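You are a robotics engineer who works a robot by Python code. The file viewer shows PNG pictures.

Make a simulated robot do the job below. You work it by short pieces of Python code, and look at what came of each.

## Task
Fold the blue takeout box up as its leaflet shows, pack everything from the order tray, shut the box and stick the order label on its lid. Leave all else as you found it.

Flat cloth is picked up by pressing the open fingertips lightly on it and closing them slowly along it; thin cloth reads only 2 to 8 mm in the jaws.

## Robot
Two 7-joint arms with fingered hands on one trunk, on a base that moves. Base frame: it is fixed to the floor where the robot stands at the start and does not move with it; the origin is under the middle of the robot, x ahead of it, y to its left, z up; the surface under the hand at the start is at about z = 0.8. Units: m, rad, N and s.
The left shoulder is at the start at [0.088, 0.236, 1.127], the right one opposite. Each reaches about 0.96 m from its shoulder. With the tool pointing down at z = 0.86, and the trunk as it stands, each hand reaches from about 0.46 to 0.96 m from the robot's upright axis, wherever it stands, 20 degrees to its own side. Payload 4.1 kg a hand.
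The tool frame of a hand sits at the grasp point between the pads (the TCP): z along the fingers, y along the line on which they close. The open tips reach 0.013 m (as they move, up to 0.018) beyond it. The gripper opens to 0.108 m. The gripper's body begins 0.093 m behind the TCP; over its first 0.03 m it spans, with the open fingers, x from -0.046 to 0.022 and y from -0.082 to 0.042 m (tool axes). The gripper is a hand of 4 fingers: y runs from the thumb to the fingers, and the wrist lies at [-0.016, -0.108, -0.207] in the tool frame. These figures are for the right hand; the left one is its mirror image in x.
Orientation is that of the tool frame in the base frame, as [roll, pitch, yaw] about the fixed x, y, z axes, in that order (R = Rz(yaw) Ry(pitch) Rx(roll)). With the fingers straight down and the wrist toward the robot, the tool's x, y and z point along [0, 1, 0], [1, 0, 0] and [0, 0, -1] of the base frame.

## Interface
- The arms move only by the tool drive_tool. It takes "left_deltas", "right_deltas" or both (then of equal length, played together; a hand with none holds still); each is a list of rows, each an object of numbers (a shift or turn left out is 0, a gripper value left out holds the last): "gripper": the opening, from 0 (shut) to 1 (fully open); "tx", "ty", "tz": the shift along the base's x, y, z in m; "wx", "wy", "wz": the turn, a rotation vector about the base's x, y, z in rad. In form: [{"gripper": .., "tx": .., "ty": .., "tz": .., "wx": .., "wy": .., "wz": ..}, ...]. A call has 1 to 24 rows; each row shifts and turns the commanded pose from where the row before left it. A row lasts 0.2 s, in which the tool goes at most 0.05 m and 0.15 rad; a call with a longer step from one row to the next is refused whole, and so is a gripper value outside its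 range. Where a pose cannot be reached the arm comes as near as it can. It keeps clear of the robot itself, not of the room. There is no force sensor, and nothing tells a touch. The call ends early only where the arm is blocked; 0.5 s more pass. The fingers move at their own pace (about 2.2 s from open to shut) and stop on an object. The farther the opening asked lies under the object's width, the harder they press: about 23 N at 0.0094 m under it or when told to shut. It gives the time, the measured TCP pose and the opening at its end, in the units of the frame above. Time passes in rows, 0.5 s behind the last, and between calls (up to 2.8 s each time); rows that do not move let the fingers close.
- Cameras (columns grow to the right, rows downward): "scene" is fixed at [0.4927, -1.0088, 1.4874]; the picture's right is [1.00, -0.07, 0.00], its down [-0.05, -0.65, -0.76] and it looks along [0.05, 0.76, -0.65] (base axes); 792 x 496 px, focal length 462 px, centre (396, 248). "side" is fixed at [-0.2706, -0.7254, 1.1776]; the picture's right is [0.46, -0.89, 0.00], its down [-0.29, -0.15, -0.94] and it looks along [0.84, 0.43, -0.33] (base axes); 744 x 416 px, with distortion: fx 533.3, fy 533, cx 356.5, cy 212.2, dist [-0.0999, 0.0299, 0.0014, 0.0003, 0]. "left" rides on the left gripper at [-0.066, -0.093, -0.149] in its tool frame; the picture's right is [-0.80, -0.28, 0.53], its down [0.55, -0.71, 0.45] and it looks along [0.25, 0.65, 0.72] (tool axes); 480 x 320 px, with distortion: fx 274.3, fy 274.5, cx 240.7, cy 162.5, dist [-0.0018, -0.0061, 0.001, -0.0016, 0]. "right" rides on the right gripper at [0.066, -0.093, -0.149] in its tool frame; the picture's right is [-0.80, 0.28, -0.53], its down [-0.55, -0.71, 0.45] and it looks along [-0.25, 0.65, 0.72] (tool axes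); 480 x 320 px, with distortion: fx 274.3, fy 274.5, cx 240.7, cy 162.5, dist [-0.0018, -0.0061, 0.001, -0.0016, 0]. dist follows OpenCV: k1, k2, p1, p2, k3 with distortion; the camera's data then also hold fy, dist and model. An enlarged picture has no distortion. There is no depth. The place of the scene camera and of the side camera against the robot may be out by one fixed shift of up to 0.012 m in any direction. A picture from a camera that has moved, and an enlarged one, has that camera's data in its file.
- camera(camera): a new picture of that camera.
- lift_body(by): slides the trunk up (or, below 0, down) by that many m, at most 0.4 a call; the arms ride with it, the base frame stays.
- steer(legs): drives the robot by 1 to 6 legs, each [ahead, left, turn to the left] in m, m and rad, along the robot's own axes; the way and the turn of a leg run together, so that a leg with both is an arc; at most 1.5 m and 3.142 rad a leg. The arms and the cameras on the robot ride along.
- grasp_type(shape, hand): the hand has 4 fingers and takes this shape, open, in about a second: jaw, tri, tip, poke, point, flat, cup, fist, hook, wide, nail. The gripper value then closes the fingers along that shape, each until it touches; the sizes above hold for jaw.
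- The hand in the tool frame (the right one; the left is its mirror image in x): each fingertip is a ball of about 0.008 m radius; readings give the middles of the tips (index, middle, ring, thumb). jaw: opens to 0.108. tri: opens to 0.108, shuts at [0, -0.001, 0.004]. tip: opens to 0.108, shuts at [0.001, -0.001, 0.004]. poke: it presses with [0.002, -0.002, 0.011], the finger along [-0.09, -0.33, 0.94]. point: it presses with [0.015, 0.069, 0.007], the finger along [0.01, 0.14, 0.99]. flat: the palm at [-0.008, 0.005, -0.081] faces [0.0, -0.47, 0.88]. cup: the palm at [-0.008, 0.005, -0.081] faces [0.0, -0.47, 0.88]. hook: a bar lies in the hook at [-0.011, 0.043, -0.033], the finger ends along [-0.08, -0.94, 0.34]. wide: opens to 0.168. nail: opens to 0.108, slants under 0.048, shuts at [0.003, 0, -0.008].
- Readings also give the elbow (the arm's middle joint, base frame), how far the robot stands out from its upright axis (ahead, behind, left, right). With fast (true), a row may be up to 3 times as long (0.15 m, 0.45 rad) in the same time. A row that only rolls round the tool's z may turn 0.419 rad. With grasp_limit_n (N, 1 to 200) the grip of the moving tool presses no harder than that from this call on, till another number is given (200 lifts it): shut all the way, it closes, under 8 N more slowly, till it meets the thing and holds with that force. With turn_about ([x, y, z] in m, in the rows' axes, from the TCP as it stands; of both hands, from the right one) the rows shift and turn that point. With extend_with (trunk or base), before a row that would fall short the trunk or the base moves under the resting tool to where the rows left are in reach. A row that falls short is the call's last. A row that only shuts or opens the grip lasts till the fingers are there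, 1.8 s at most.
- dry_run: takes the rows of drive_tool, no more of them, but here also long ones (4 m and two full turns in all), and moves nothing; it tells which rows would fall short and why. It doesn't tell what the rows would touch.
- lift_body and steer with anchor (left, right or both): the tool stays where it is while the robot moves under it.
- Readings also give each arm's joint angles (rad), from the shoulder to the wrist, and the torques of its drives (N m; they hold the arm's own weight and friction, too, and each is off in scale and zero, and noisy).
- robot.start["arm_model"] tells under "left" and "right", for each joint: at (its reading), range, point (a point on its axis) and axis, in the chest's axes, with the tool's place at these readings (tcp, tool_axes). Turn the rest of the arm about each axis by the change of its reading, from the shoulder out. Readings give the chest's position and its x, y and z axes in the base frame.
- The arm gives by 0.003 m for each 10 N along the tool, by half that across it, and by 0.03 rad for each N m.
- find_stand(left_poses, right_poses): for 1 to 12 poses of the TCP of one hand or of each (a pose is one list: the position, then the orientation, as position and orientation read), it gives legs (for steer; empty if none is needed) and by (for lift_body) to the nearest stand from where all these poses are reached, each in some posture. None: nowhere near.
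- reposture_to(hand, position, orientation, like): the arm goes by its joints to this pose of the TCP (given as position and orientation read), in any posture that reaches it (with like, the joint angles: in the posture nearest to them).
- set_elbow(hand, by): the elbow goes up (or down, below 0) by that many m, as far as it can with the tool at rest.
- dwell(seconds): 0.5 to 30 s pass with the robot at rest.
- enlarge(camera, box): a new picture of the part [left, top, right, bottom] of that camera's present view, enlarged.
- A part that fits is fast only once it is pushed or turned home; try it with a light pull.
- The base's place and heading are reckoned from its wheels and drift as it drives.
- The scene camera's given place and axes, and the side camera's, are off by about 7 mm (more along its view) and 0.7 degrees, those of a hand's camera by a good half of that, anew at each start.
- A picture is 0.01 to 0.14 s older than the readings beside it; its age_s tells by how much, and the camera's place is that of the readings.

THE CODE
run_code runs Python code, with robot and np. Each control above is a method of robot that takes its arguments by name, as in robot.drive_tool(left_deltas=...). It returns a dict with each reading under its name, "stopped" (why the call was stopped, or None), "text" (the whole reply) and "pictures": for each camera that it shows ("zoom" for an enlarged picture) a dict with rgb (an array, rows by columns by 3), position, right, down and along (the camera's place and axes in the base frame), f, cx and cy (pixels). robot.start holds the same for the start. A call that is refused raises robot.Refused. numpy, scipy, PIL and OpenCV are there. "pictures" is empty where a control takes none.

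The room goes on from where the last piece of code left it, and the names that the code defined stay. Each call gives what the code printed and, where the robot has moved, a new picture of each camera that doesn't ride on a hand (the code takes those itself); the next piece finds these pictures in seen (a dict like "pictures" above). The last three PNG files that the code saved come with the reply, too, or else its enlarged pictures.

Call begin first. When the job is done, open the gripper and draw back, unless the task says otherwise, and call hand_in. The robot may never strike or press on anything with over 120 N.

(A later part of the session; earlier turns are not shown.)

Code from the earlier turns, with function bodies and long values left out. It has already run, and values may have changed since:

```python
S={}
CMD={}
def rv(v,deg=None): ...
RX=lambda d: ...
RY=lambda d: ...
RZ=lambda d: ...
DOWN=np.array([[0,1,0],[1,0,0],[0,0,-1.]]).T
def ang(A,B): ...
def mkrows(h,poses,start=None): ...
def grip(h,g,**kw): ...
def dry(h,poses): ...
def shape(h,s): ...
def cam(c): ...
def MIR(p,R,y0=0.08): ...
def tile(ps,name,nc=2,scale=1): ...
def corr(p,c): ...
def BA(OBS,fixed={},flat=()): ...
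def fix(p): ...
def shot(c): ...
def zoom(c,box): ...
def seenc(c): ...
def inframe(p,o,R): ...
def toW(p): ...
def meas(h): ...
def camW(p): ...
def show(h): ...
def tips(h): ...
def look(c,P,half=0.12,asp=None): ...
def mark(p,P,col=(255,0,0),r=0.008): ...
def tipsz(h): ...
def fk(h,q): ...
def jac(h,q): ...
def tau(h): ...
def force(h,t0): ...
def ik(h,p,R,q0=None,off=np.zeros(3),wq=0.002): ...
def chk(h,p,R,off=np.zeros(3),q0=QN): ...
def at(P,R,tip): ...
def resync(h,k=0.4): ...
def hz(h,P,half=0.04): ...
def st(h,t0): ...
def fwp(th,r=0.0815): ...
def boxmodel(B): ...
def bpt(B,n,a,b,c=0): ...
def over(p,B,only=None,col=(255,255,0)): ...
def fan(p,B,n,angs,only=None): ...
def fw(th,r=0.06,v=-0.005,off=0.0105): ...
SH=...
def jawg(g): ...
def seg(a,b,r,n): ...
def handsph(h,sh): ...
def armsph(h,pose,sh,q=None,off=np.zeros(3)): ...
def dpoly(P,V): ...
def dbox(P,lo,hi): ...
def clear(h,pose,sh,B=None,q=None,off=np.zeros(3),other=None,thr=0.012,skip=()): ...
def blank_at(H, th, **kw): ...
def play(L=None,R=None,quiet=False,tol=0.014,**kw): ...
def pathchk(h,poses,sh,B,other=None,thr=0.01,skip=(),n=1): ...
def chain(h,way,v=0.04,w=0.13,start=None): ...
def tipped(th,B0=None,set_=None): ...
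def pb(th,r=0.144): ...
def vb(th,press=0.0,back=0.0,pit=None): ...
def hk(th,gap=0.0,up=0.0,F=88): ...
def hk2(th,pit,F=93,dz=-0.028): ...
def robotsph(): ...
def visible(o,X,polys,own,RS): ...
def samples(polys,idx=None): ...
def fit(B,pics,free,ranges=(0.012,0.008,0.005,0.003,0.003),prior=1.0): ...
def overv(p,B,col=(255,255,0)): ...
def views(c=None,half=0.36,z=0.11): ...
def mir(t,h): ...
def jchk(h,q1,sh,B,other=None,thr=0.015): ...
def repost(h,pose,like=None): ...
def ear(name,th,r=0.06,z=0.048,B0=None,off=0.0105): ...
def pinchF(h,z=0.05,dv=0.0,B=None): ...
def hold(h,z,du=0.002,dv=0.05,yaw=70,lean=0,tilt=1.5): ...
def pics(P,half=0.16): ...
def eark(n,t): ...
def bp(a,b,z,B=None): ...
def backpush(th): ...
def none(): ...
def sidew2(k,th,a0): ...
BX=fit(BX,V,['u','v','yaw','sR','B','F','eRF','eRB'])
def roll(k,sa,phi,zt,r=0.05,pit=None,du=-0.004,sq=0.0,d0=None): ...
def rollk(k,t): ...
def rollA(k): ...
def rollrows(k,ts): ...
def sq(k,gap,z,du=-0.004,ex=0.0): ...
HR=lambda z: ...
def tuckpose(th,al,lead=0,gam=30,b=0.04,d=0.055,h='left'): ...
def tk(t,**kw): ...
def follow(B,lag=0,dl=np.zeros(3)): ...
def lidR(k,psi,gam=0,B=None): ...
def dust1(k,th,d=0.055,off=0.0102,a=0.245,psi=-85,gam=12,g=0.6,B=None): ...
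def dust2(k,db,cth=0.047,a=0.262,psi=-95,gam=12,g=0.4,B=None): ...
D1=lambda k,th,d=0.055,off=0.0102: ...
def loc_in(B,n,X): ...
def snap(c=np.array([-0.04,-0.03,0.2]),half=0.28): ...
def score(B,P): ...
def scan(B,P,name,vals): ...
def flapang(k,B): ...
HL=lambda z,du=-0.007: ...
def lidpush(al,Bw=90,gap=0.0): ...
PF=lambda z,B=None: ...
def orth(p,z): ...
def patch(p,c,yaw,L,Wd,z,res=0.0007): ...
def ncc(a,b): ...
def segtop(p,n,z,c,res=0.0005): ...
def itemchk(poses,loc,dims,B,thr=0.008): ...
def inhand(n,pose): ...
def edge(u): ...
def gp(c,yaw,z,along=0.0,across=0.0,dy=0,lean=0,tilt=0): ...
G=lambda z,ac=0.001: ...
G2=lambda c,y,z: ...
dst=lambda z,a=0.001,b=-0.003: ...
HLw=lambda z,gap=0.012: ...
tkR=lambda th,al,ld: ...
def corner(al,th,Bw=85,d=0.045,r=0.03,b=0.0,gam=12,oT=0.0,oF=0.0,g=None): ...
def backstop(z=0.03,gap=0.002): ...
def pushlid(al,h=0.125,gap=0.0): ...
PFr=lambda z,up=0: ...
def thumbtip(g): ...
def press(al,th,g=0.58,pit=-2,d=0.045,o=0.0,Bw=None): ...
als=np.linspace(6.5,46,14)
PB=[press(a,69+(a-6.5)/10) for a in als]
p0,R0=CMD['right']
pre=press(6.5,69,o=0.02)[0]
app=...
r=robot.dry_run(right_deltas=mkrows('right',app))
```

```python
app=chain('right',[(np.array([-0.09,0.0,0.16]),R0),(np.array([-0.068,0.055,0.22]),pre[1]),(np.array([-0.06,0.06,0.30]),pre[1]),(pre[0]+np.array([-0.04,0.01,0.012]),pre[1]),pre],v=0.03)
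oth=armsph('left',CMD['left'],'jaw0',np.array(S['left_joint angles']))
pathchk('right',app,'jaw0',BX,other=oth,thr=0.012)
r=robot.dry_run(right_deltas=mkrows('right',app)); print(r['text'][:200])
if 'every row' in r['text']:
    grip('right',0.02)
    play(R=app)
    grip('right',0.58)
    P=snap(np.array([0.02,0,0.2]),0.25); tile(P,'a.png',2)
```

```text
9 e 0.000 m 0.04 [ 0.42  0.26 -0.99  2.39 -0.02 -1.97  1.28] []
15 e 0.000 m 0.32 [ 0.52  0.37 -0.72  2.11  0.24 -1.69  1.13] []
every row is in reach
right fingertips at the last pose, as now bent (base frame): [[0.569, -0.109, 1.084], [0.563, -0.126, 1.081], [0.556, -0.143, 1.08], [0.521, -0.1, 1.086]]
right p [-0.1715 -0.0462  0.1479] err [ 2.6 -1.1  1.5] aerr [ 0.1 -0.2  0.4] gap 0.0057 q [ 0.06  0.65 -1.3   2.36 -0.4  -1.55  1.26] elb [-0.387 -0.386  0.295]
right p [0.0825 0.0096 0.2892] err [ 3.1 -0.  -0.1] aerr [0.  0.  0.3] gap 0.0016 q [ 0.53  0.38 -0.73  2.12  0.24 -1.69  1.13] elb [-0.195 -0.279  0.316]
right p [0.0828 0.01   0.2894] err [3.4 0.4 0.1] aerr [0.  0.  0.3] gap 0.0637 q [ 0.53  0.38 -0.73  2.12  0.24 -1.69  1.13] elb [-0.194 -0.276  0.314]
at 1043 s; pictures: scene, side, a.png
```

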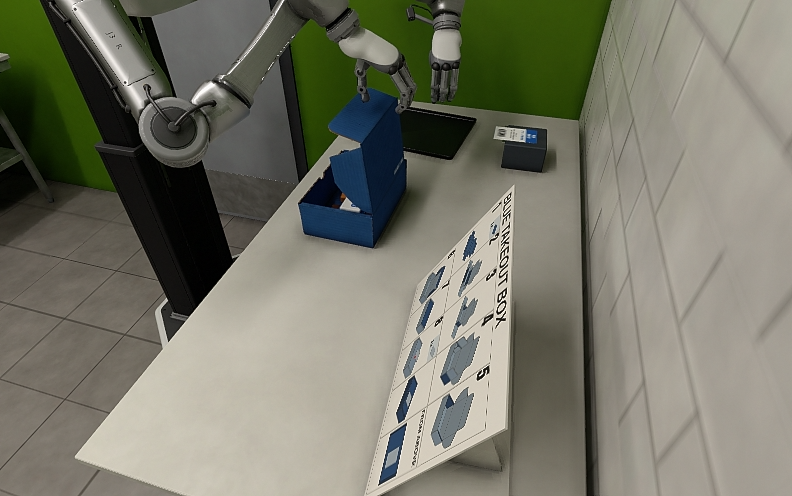

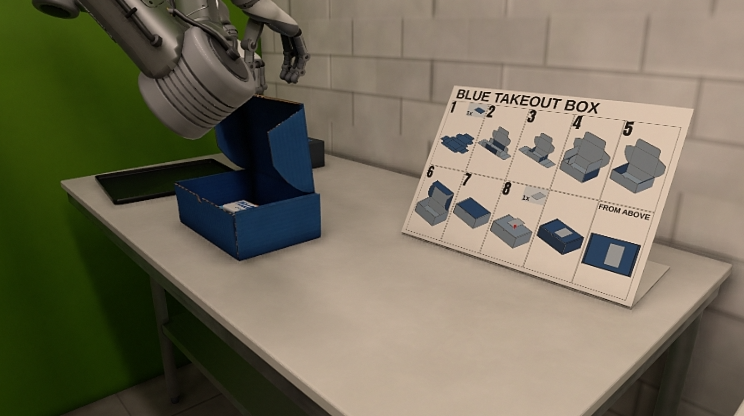

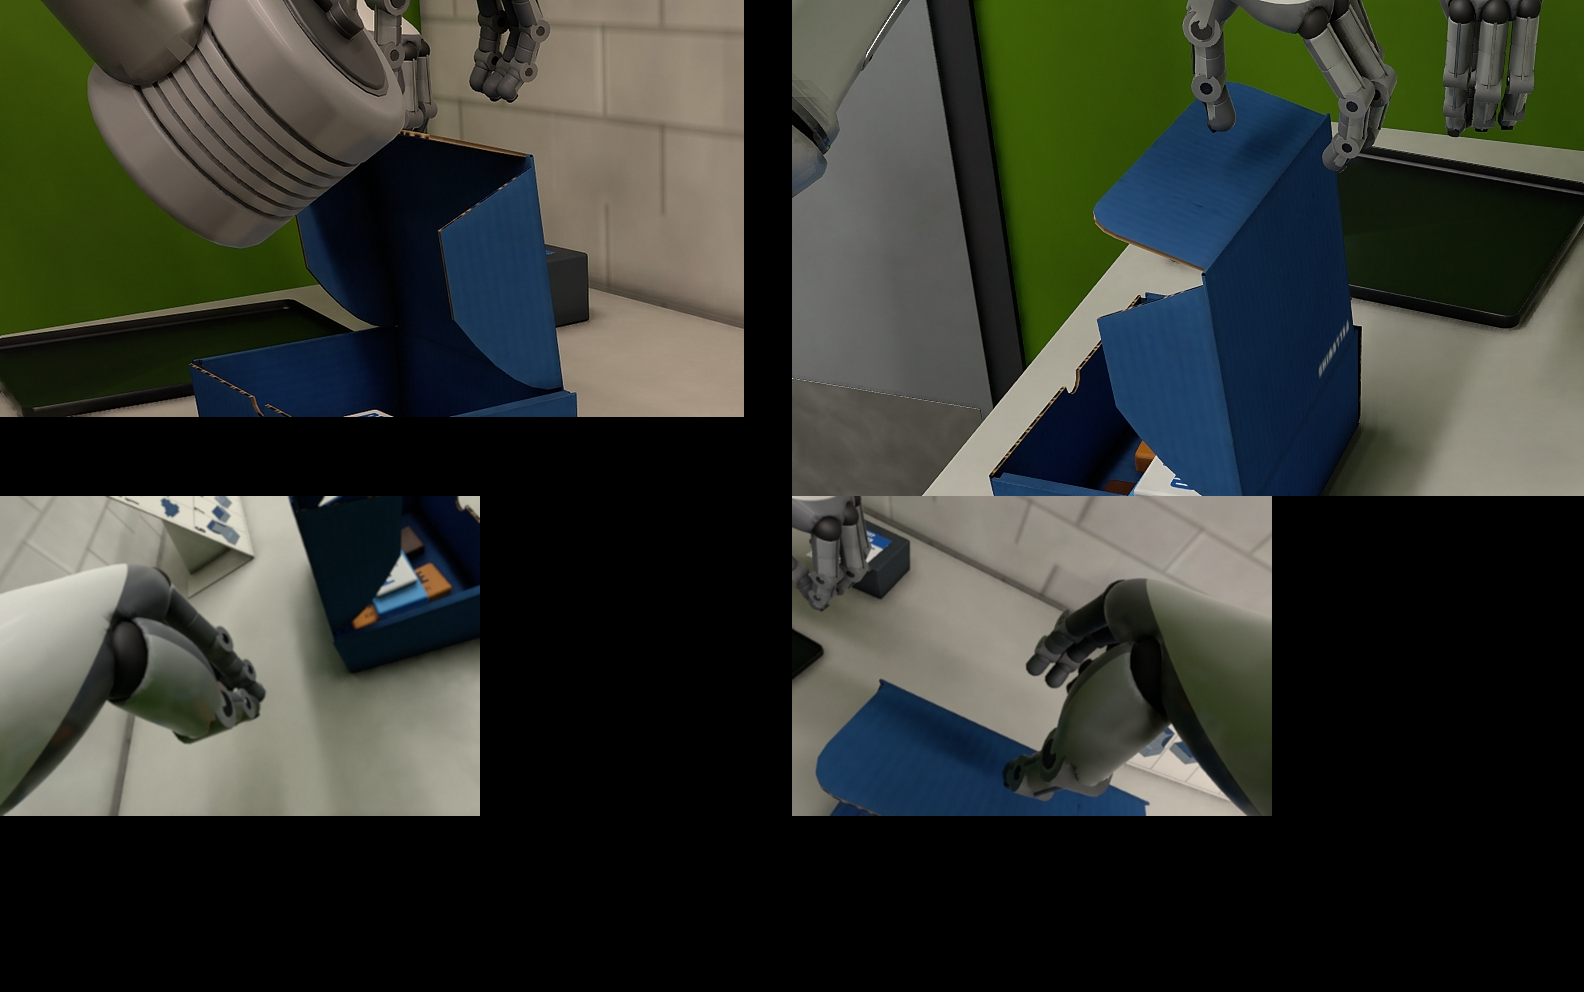

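```python
way=chain('right',[press(6.5,69)[0]]+[press(a,t)[0] for a,t in[(9,73),(13,74),(17,74),(21,74)]],v=0.008)
play(R=way)
P=pics(np.array([0.01,0.01,0.14]),0.30)
B=dict(BX,B=86,tuck=74); B=scan(B,P,'lid',np.arange(5,35,1.0)); B=scan(B,P,'tuck',np.arange(65,105,1.0)); print(B['lid'],B['tuck'])
B=fit(B,P,['u','v','yaw','B','lid','tuck'])
tile([overv(p,B) for p in P],'a.png',2)
```

```text
right p [0.0517 0.0096 0.2532] err [ 5.3 -0.9  1.4] aerr [-0.1  0.2  0.3] gap 0.063 q [ 0.43  0.39 -0.79  2.15  0.16 -1.64  1.15] elb [-0.231 -0.29   0.294]
23.0 74.0
{'u': 0.0101, 'v': 0.0048, 'yaw': -1.7, 'B': 90.2, 'lid': 15.2, 'tuck': 78.3}
at 1046 s; pictures: scene, side, a.png
```

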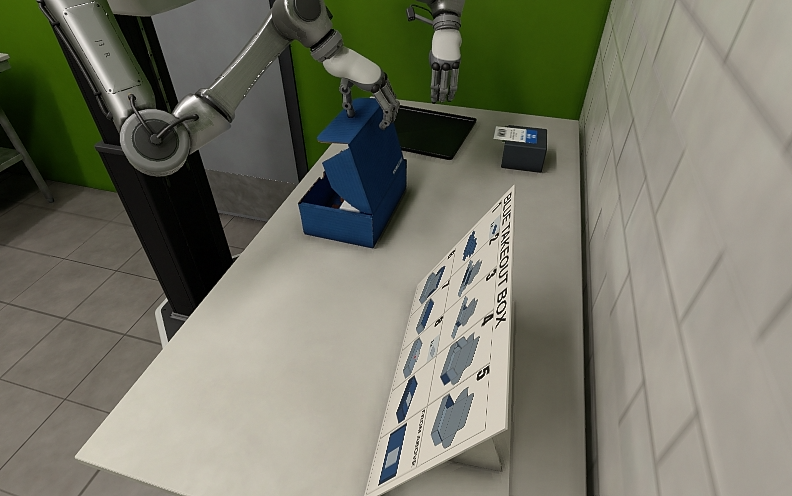

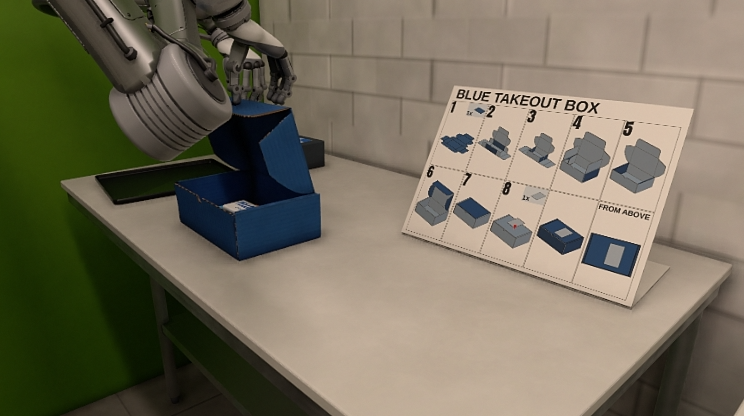

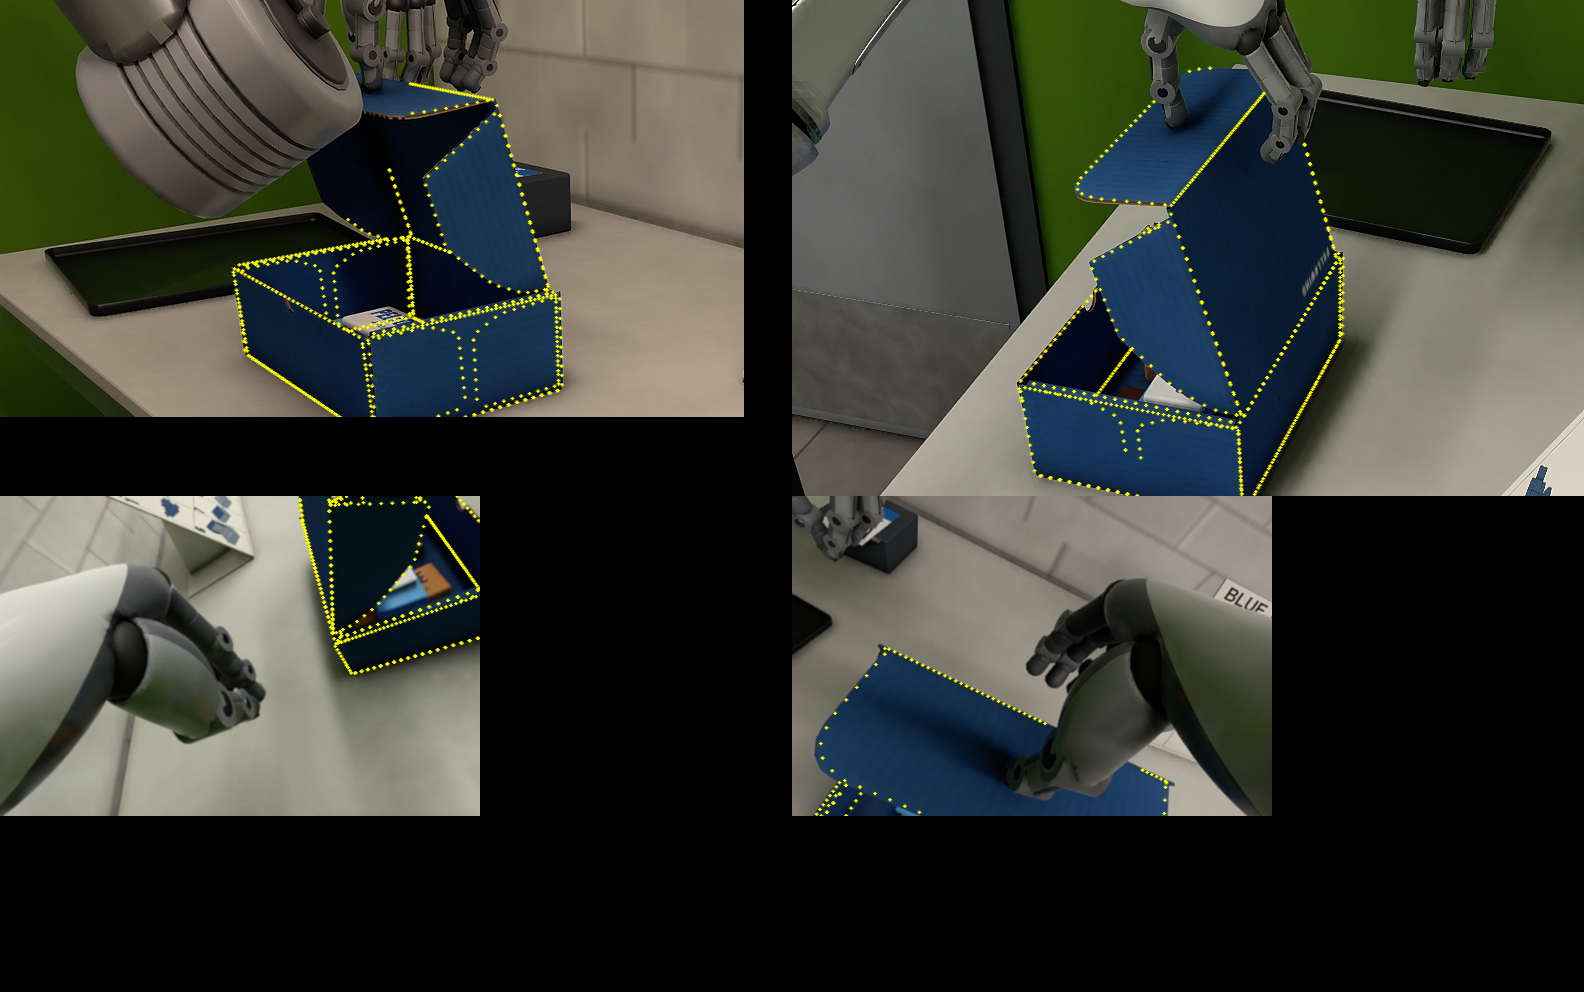

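```python
BX.update(u=0.0103,v=0.005,yaw=-1.7)
print(loc_in(B,'tuck',tips('right')[3]), meas('right')[0]-CMD['right'][0])
way=chain('right',[press(a,t,d=0.052,Bw=90)[0] for a,t in[(20,78),(25,78),(30,78)]],v=0.008)
print([w[0].round(4) for w in way], CMD['right'][0])
```

```text
[ 0.3676  0.0021 -0.0108] [ 0.0053 -0.0009  0.0014]
[array([0.0392, 0.0106, 0.2488]), array([0.032 , 0.0106, 0.2458]), array([0.0248, 0.0106, 0.2428]), array([0.0204, 0.0108, 0.2395]), array([0.016 , 0.0109, 0.2361]), array([0.0115, 0.011 , 0.2327]), array([0.0074, 0.0111, 0.229 ]), array([0.0033, 0.0113, 0.2253]), array([-0.0008,  0.0114,  0.2215])] [0.0464 0.0106 0.2518]
at 1046 s; pictures: none, as the robot has not moved
```

```python
way=chain('right',[press(a,t,d=0.042,Bw=90)[0] for a,t in[(19,78),(23,78),(28,78),(32,78)]],v=0.008)
play(R=way)
P=pics(np.array([0.01,0.01,0.12]),0.27)
B=dict(BX,B=90,tuck=78); B=scan(B,P,'lid',np.arange(20,45,1.0)); B=scan(B,P,'tuck',np.arange(65,105,1.0)); print(B['lid'],B['tuck'])
B=fit(B,P,['u','v','yaw','B','lid','tuck'])
print(loc_in(B,'tuck',tips('right')[3]),[loc_in(B,'lid',t).round(4) for t in tips('right')[:3]])
tile([overv(P[0],B),P[1],P[2],overv(P[3],B)],'a.png',2)
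```

```text
right p [0.0067 0.0114 0.2221] err [2.7 0.1 1.9] aerr [-0.1  0.2  0.4] gap 0.0637 q [ 0.32  0.39 -0.87  2.2   0.04 -1.6   1.18] elb [-0.275 -0.292  0.276]
25.0 87.0
{'u': 0.0101, 'v': 0.0045, 'yaw': -1.6, 'B': 90.2, 'lid': 24.3, 'tuck': 87.3}
[ 0.3902  0.0031 -0.0083] [array([ 0.3089,  0.0168, -0.0099]), array([ 0.3046, -0.0021, -0.0101]), array([ 0.3056, -0.0208, -0.0103])]
at 1048 s; pictures: scene, side, a.png
```

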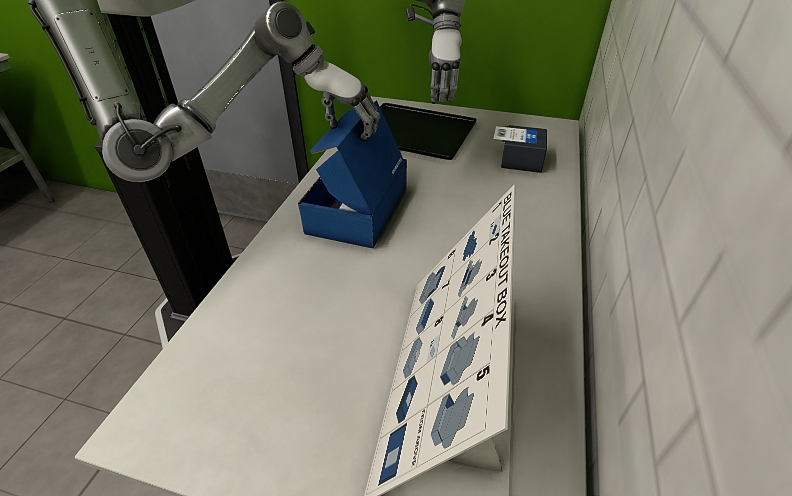

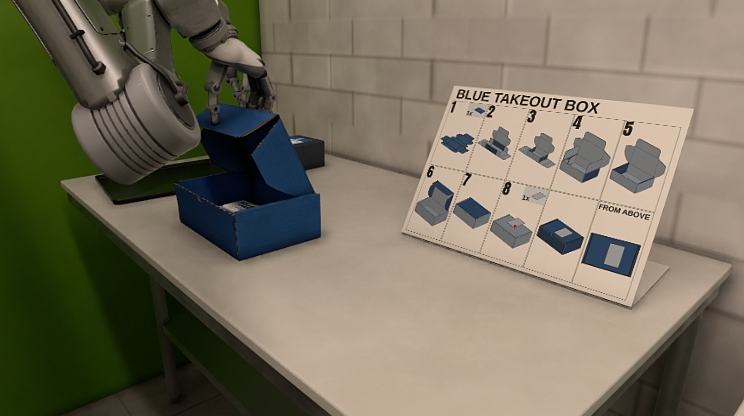

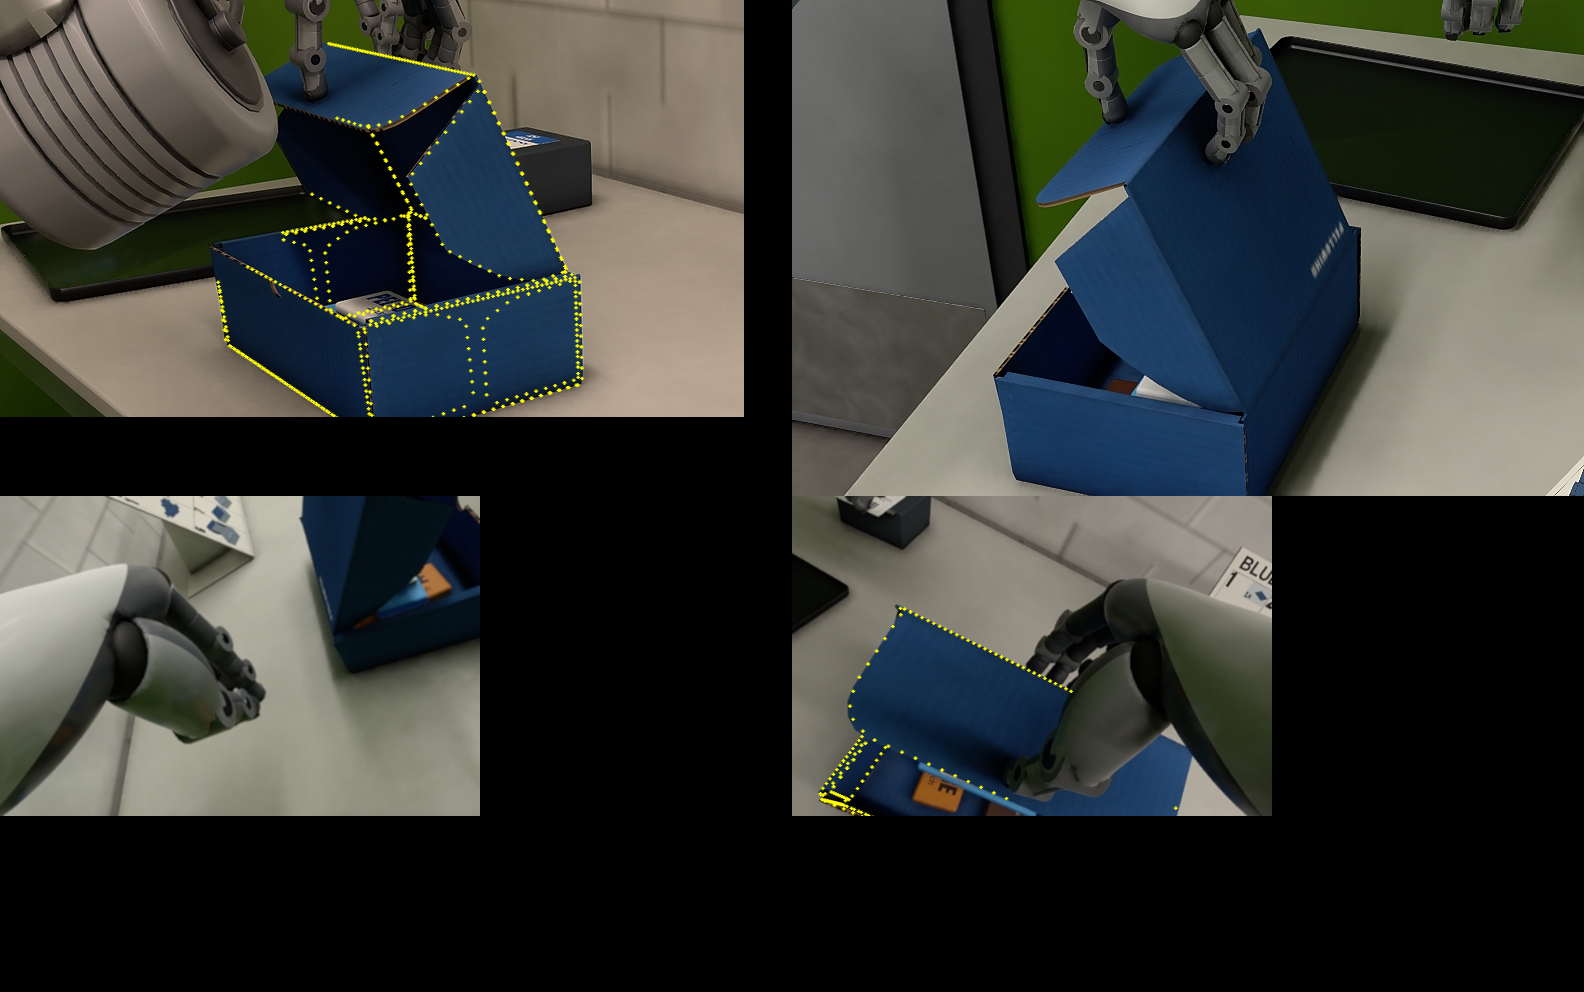

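```python
BX.update(u=0.0101,v=0.0046,yaw=-1.6,lid=24.3,tuck=87.3,B=90)
def swing(pose,deg,B=None):
    B=B or BX; H=bpt(B,'B',0.167,0,0); ax=RZ(B['yaw'])@np.array([0,-1.0,0]); Q=rv(ax*np.radians(deg))
    return (H+Q@(pose[0]-H),Q@pose[1])
c0=CMD['right']
way=[swing(c0,d) for d in np.arange(2,16.1,2)]
pathchk('right',[swing(c0,d) for d in np.arange(4,62,4)],jawg(0.58),[dict(BX,lid=24.3+d) for d in np.arange(4,62,4)],thr=0.006,skip=('lid','tuck'))
play(R=way)
P=pics(np.array([0.01,0.01,0.11]),0.25)
B=dict(BX); B=scan(B,P,'lid',np.arange(25,50,1.0)); B=scan(B,P,'tuck',np.arange(65,105,1.0)); print(B['lid'],B['tuck'])
B=fit(B,P,['u','v','yaw','B','lid','tuck'])
print(loc_in(B,'tuck',tips('right')[3]),[loc_in(B,'lid',t).round(4) for t in tips('right')[:3]])
tile([overv(P[0],B),P[1],hz('left',bp(0.04,0.12,0.083),0.09),P[3]],'a.png',2)
```

```text
10 e 0.000 m 0.79 [-0.03  0.49 -1.16  1.72 -1.38 -1.    1.99] ['th-F 5']
11 e 0.000 m 0.88 [-0.01  0.49 -1.19  1.63 -1.5  -1.03  2.11] ['th-F 4']
12 e 0.000 m 0.79 [ 0.01  0.48 -1.21  1.54 -1.6  -1.08  2.22] ['th-F 4']
13 e 0.000 m 0.69 [ 0.03  0.46 -1.24  1.44 -1.68 -1.14  2.31] ['th-F 3']
14 e 0.000 m 0.60 [ 0.05  0.43 -1.25  1.34 -1.76 -1.21  2.4 ] ['th-F 0']
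right p [-0.0267  0.0112  0.1912] err [ 3.2 -1.   1.2] aerr [-0.1  0.1  0.3] gap 0.0636 q [ 0.12  0.44 -1.03  2.16 -0.43 -1.31  1.27] elb [-0.352 -0.318  0.262]
40.0 88.0
{'u': 0.01, 'v': 0.005, 'yaw': -1.5, 'B': 90.5, 'lid': 39.7, 'tuck': 89.2}
[ 0.3908  0.0018 -0.0077] [array([ 0.3062,  0.0147, -0.0111]), array([ 0.3025, -0.0037, -0.0095]), array([ 0.3021, -0.0218, -0.0097])]
at 1050 s; pictures: scene, side, a.png
```

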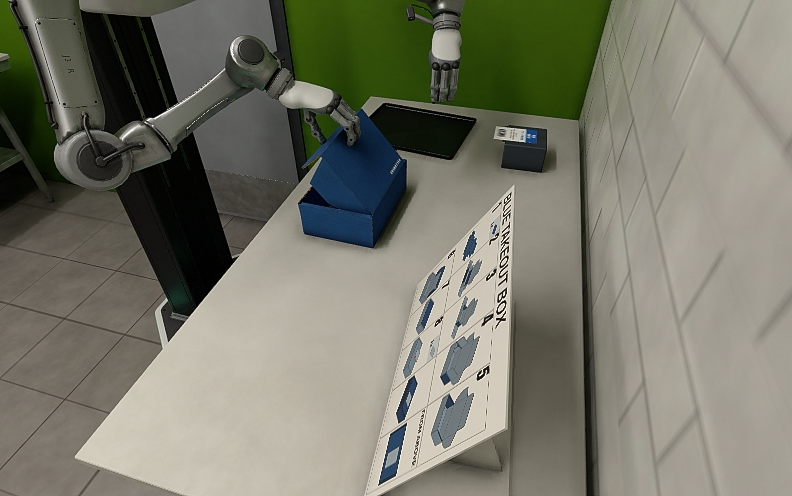

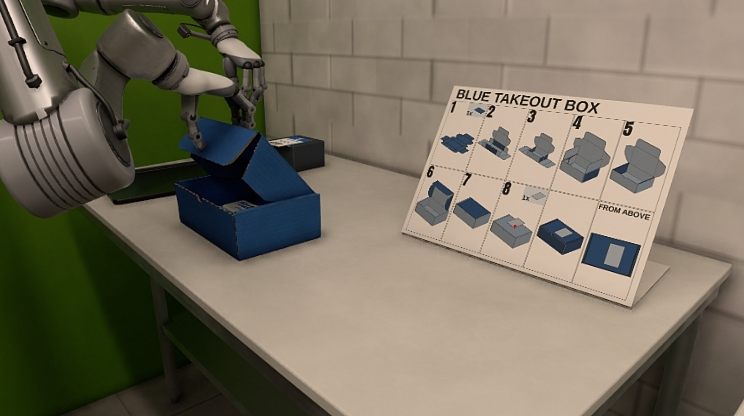

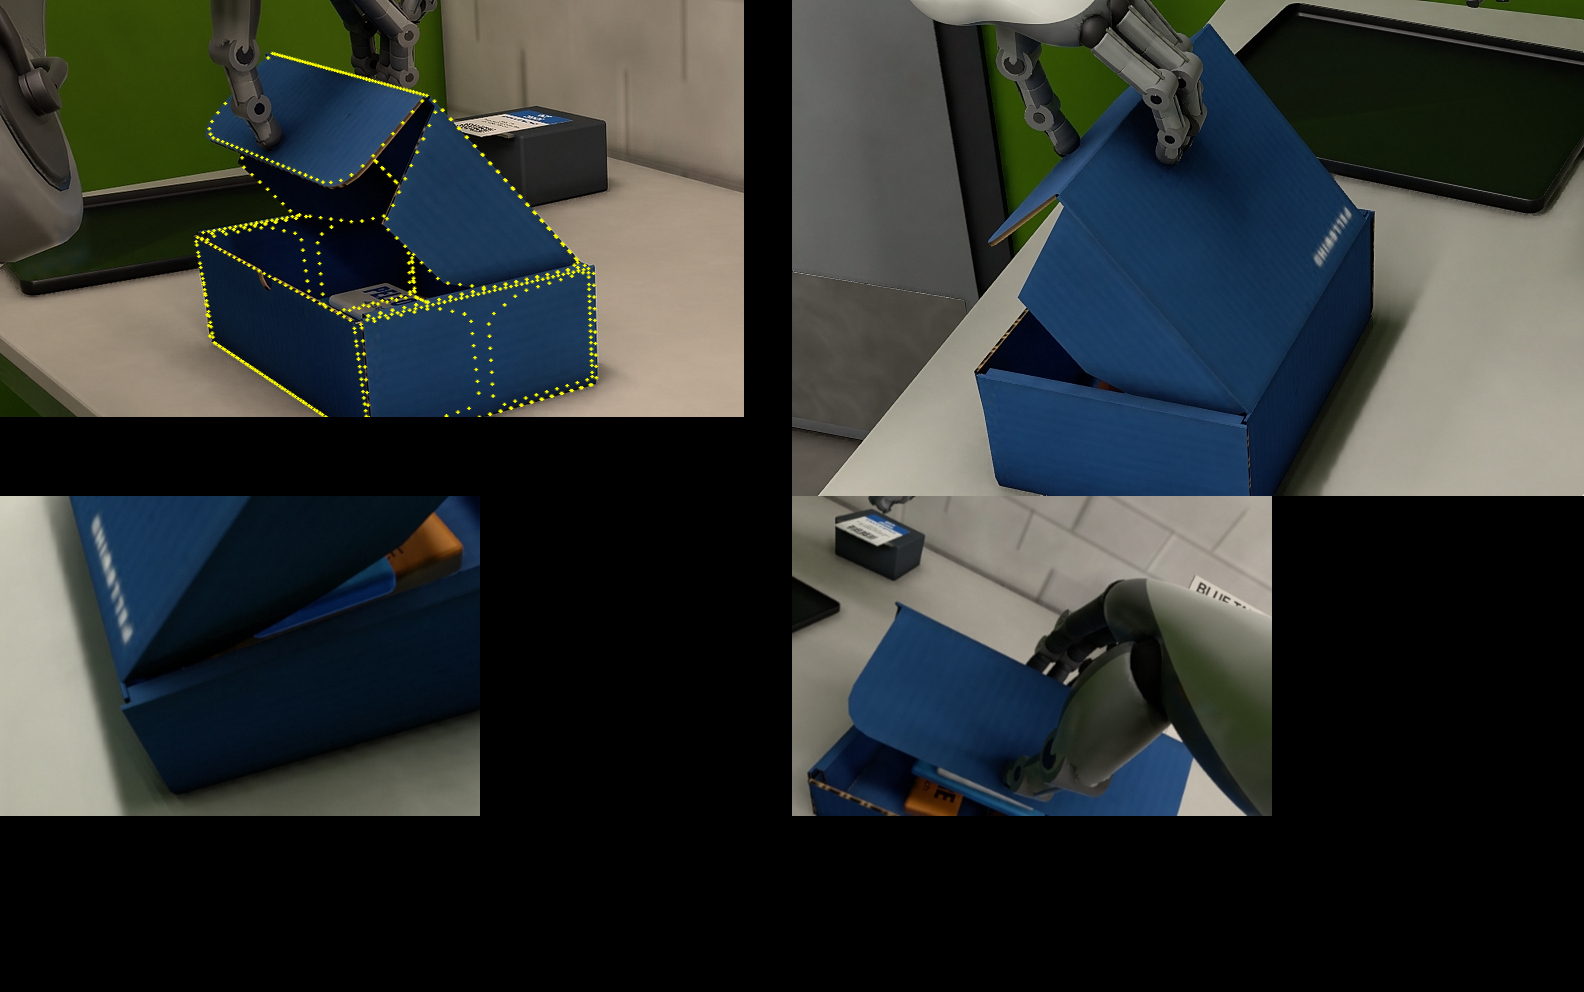

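```python
BX.update(u=0.0100,v=0.0048,yaw=-1.5,lid=39.7,tuck=89,B=90.3)
c0=CMD['right']
play(R=[swing(c0,d) for d in np.arange(2,8.1,2)])
BX['lid']=47.7
def backstop(z=0.03,gap=0.002,lean=14):
    R=RZ(BX['yaw'])@RY(lean)@RZ(-82.5)@DOWN
    return at(bp(0.088+0.009+gap,0.0,z),R,[-0.001,0,0.003])
bs=backstop(); oth=armsph('right',CMD['right'],jawg(0.58),np.array(S['right_joint angles']))
way=chain('left',[(bs[0]+np.array([0.05,0.10,0.16]),bs[1]),(bs[0]+np.array([0.04,0.0,0.08]),bs[1]),(bs[0]+np.array([0.02,0,0.0]),bs[1]),bs],v=0.03)
pathchk('left',way,'jaw',dict(BX,B=85),other=oth,thr=0.012)
r=robot.dry_run(left_deltas=mkrows('left',way)); print(r['text'][:300])
T=np.array(SH['jaw'])*[-1,1,1]@bs[1].T+bs[0]; print([(RZ(-BX['yaw'])@(t-bp(0,0,0))).round(4) for t in T])
```

```text
right p [-0.0407  0.0109  0.1722] err [ 2.7 -1.6  0.4] aerr [-0.2  0.1  0.3] gap 0.0632 q [ 0.04  0.46 -1.08  2.08 -0.69 -1.15  1.38] elb [-0.39  -0.324  0.258]
12 e 0.005 m 0.33 [ 1.02 -0.06 -0.92  0.37  1.59 -1.04 -1.15] []
13 e 0.000 m 0.45 [ 0.92  0.05 -0.97  0.67  1.52 -1.04 -0.96] ['f0-B 2', 'th-B 1', 'f0-lid 10', 'th-lid 1']
left hand would fall short: row 13 (row 13: the arm is stretched; short by 0.013 m and 0.0 rad; another posture of the arm reaches the last pose; with extend_with the robot looks for a place from which the rows are in reach)
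left fingertips at the last pose, as now bent (base frame): [[0.558, -0.127
[array([ 0.0988, -0.0615,  0.029 ]), array([ 0.1172, -0.06  ,  0.0244]), array([ 0.1355, -0.0577,  0.024 ]), array([0.0992, 0.0615, 0.031 ])]
at 1051 s; pictures: scene, side
```

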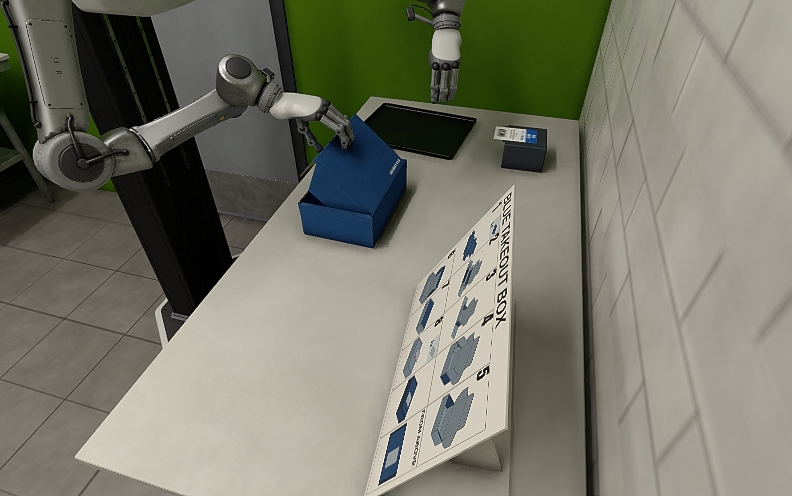

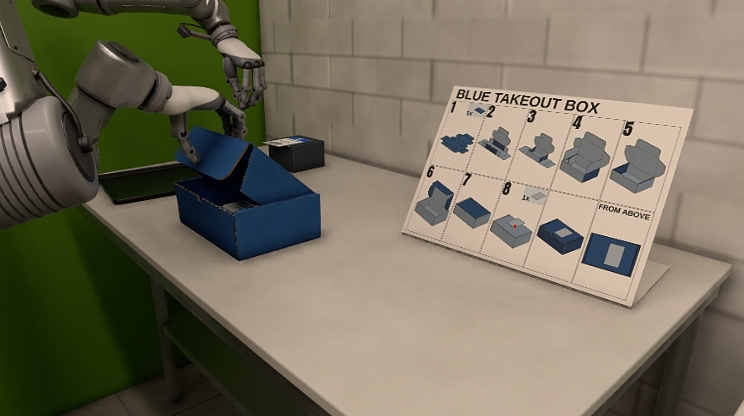

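```python
bs=backstop(z=0.036,lean=12.5)
way=chain('left',[(bs[0]+np.array([0.03,0.09,0.15]),bs[1]),(bs[0]+np.array([0.018,0.0,0.09]),bs[1]),(bs[0]+np.array([0.007,0,0.01]),bs[1]),bs],v=0.025)
pathchk('left',way,'jaw',dict(BX,B=90),other=oth,thr=0.012)
print(clear('left',bs,'jaw',dict(BX,B=85,lid=55)))
r=robot.dry_run(left_deltas=mkrows('left',way)); print(r['text'][:200])
if 'every row' in r['text']:
    way[0]=way[0]+(1.0,)
    play(L=way[:8]); grip('left',1.0); play(L=way[8:])
    show('right')
    P=pics(np.array([0.01,0.01,0.10]),0.22)
    B=dict(BX); B=scan(B,P,'lid',np.arange(35,60,1.0)); B=scan(B,P,'tuck',np.arange(65,105,1.0)); print(B['lid'],B['tuck'])
    B=fit(B,P,['u','v','yaw','B','lid','tuck'])
    print(loc_in(B,'tuck',tips('right')[3]),[loc_in(B,'lid',t).round(4) for t in tips('right')[:3]])
    print([(RZ(-B['yaw'])@(t-bp(0,0,0))).round(4) for t in tips('left')])
    tile([overv(P[0],B),P[1],P[2],P[3]],'a.png',2)
```

```text
14 e 0.000 m 0.53 [ 0.96  0.12 -1.11  0.79  1.61 -0.97 -0.89] ['f0-B 11', 'th-B 12']
15 e 0.000 m 0.52 [ 0.94  0.12 -1.12  0.8   1.6  -0.95 -0.89] ['f0-B 4', 'th-B 5', 'th-lid 7']
['f0-B 1', 'th-B 1', 'f0-lid 8', 'th-lid 1']
every row is in reach
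left fingertips at the last pose, as now bent (base frame): [[0.558, -0.127, 0.835], [0.577, -0.128, 0.833], [0.594, -0.136, 0.832], [0.567, -0.121, 0.837]]
left p [0.1361 0.0558 0.1662] err [ 0.3 -0.5  1.5] aerr [-0.2  0.2  0. ] gap 0.1051 q [ 1.01  0.42 -1.09  1.26  1.62 -1.07 -0.62] elb [-0.083  0.375  0.445]
left p [0.1364 0.0558 0.1662] err [ 0.7 -0.5  1.5] aerr [-0.3  0.1  0. ] gap 0.1051 q [ 1.01  0.42 -1.09  1.26  1.62 -1.07 -0.62] elb [-0.083  0.375  0.445]
left p [0.1092 0.0023 0.0396] err [-1.4  0.   0.9] aerr [-0.3  0.2  0. ] gap 0.1051 q [ 0.93  0.15 -1.13  0.85  1.6  -0.95 -0.86] elb [-0.104  0.28   0.394]
right p [-0.0411  0.0107  0.1714] err [ 2.3 -1.9 -0.4] aerr [-0.3  0.2  0.3] gap 0.0614 q [ 0.04  0.46 -1.08  2.08 -0.69 -1.15  1.39] elb [-0.392 -0.324  0.263]
48.0 88.0
{'u': 0.0101, 'v': 0.0064, 'yaw': -1.2, 'B': 90.4, 'lid': 48.3, 'tuck': 89.1}
[ 0.391  -0.0006 -0.0087] [array([ 0.3052,  0.0125, -0.0104]), array([ 0.3035, -0.0057, -0.0076]), array([ 0.3023, -0.0243, -0.0095])]
[array([ 0.097 , -0.0634,  0.0362]), array([ 0.116 , -0.0607,  0.0328]), array([ 0.1343, -0.0583,  0.0323]), array([0.0979, 0.0607, 0.038 ])]
at 1056 s; pictures: scene, side, a.png
```

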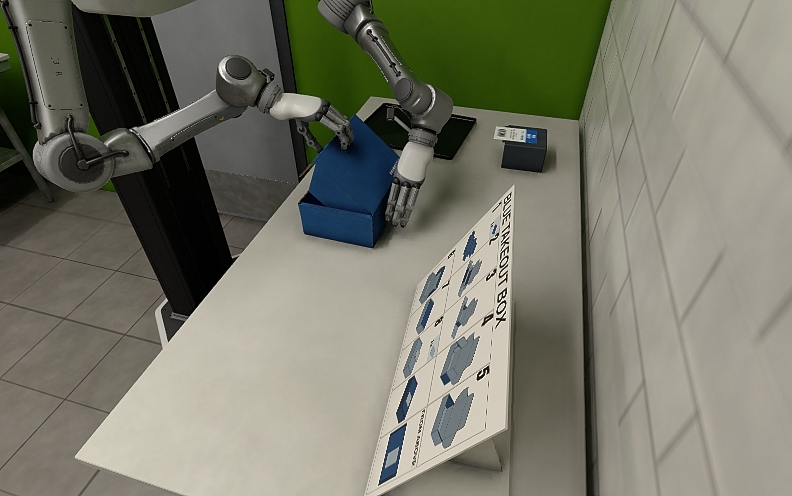

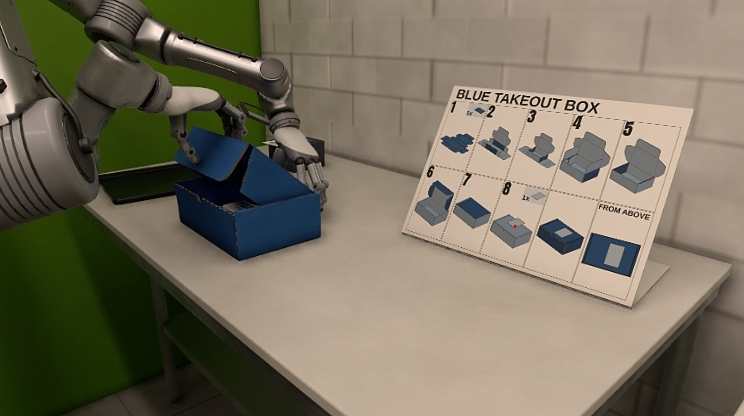

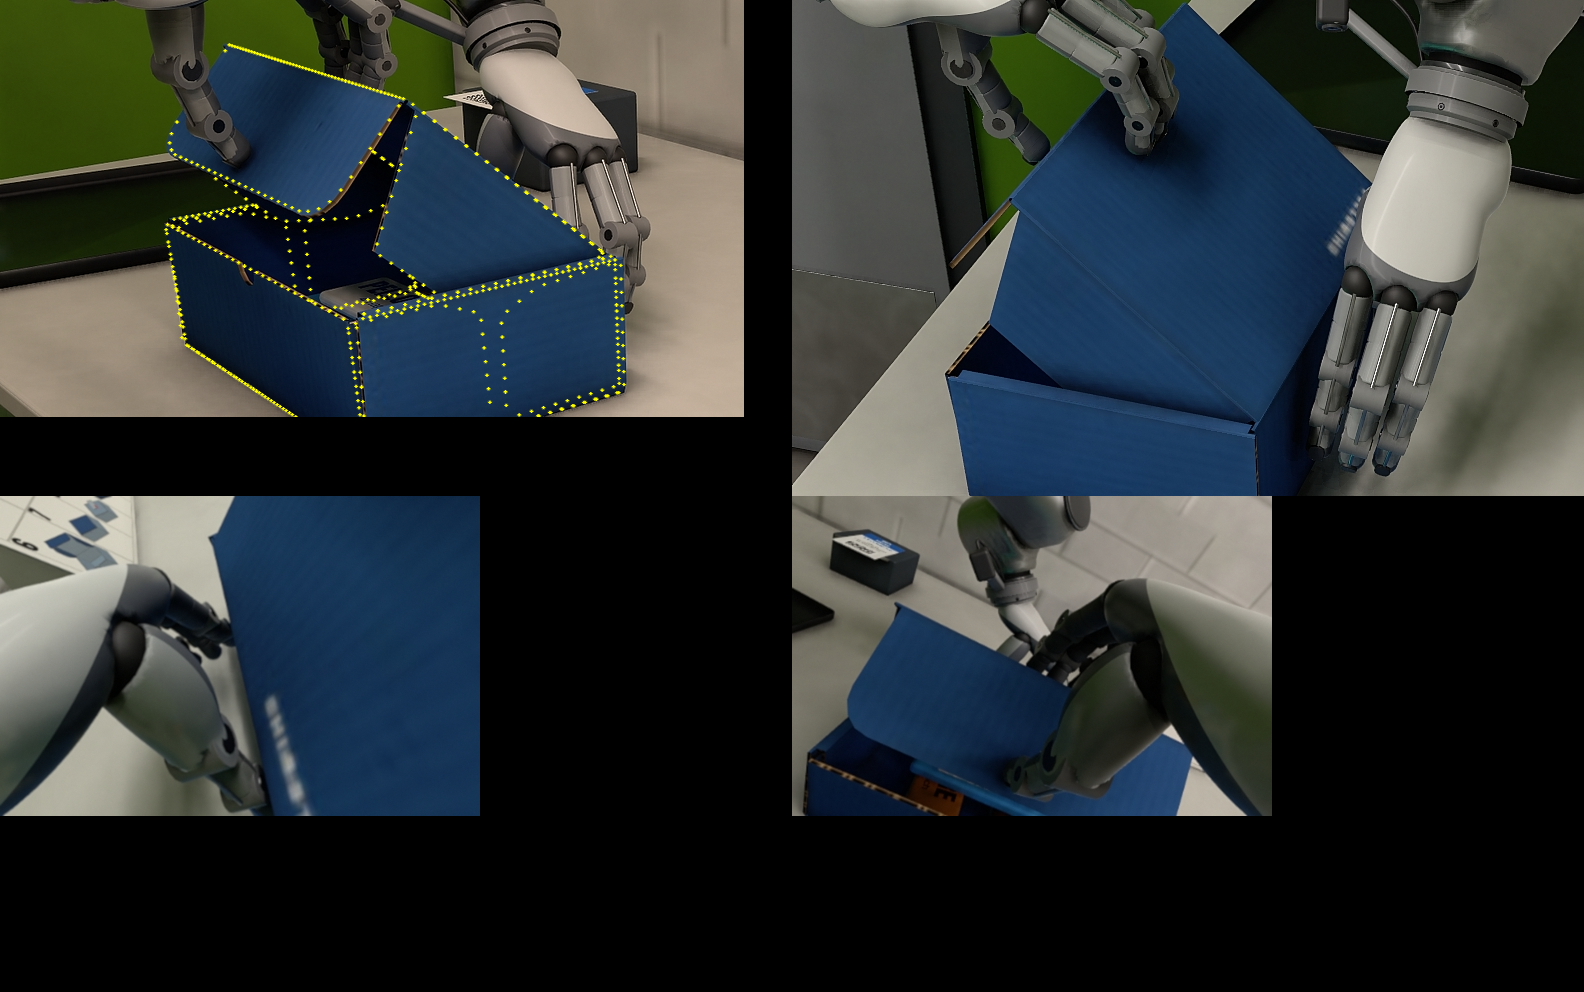

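```python
BX.update(u=0.0101,v=0.0055,yaw=-1.3,lid=48.3,tuck=89,B=90.4)
c00,_,pit=corner(48.3,89,Bw=90.4,d=0.06,r=0.028,oT=-0.0011); print(c00[0],c00[2],pit,meas('right')[0],CMD['right'][0])
def tiprad(B):
    x=RZ(-B['yaw'])@(bpt(B,'tuck',0.408,0,-0.0015)-bp(0,0,0)); return x.round(4)
for k in [(48.3,89,90.4),(54,96,90),(58,102,90),(62,103,90),(66,102,90),(70,100,90),(74,98,90)]:
    c,B,pit=corner(k[0],k[1],Bw=k[2],d=0.057,r=0.028,oT=-0.0011); print(k,c[0].round(4),round(c[2],3),round(pit,1),tiprad(B),clear('right',c[:2],jawg(c[2]),B,skip=('lid','tuck')))
print((RZ(-BX['yaw'])@(bpt(BX,'F',-0.1665,0,0.0015)-bp(0,0,0))).round(4))
```

```text
[-0.0408  0.0118  0.1723] 0.5860816501813559 20.24137413125798 [-0.0411  0.0107  0.1714] [-0.0434  0.0125  0.1718]
(48.3, 89, 90.4) [-0.0397  0.0118  0.1734] 0.561 19.2 [-0.0927  0.      0.1368] []
(54, 96, 90) [-0.0446  0.0119  0.1582] 0.538 29.5 [-0.0885  0.      0.115 ] []
(58, 102, 90) [-0.0471  0.0119  0.1465] 0.516 37.9 [-0.0828 -0.      0.0996] []
(62, 103, 90) [-0.0507  0.012   0.1363] 0.512 42.6 [-0.0822  0.      0.0875] []
(66, 102, 90) [-0.0543  0.0121  0.1263] 0.516 45.9 [-0.0833  0.      0.0762] ['th-F 4']
(70, 100, 90) [-0.0578  0.0122  0.1162] 0.524 48.4 [-0.085  0.     0.065] ['th-F -7']
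(74, 98, 90) [-0.0605  0.0122  0.1059] 0.531 51.0 [-0.0858 -0.      0.0537] ['th-F -7']
[-0.0868 -0.      0.084 ]
at 1056 s; pictures: none, as the robot has not moved
```

```python
off=CMD['right'][0]-c00[0]
def cp(al,th,Bw=90,d=0.057,r=0.028,dg=0.0):
    c,B,pit=corner(al,th,Bw=Bw,d=d,r=r,oT=-0.0011); return (c[0]+off,c[1])
w1=chain('right',[cp(51,92.5,d=0.059),cp(54,96,d=0.058)],v=0.004,w=0.04)
w1[1]=w1[1]+(0.545,)
w2=chain('right',[cp(56,99),cp(58,102)],v=0.004,w=0.04,start=w1[-1][:2])
w2[1]=w2[1]+(0.512,)
pathchk('right',[w[:2] for w in w1+w2],jawg(0.53),None)
play(R=w1+w2)
def state(lids=np.arange(45,80,1.0),half=0.2):
    P=pics(np.array([0.0,0.0,0.09]),half)
    B=dict(BX); B=scan(B,P,'lid',lids); B=scan(B,P,'tuck',np.arange(80,112,1.0)); print(B['lid'],B['tuck'])
    B=fit(B,P,['u','v','yaw','B','F','lid','tuck'])
    print(loc_in(B,'tuck',tips('right')[3]),[loc_in(B,'lid',t).round(4) for t in tips('right')[:3]])
    print('tip',(RZ(-B['yaw'])@(bpt(B,'tuck',0.408,0,-0.0015)-bpt(B,'F',-0.1665,0,0.0015))).round(4))
    return B,P
BX.update(lid=58,tuck=102)
B,P=state(); tile([overv(P[0],B),P[1],P[2],overv(P[3],B)],'a.png',2)
```

```text
8 e 0.000 m 0.67 [-0.03  0.48 -1.1   1.84 -1.2  -0.95  1.78] []
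right p [-0.0482  0.0111  0.1468] err [ 1.5 -1.6  0.8] aerr [-0.2  0.1 -0. ] gap 0.0549 q [-0.05  0.48 -1.09  1.85 -1.21 -0.94  1.76] elb [-0.42  -0.33   0.262]
58.0 101.0
{'u': 0.0147, 'v': 0.0058, 'yaw': -1.1, 'B': 90.3, 'F': 88.3, 'lid': 58.3, 'tuck': 96.3}
[ 0.3868  0.0009 -0.0083] [array([ 0.3093,  0.0142, -0.0088]), array([ 0.3064, -0.0054, -0.0083]), array([ 0.3061, -0.0236, -0.0081])]
tip [-0.0055 -0.      0.0168]
at 1058 s; pictures: scene, side, a.png
```

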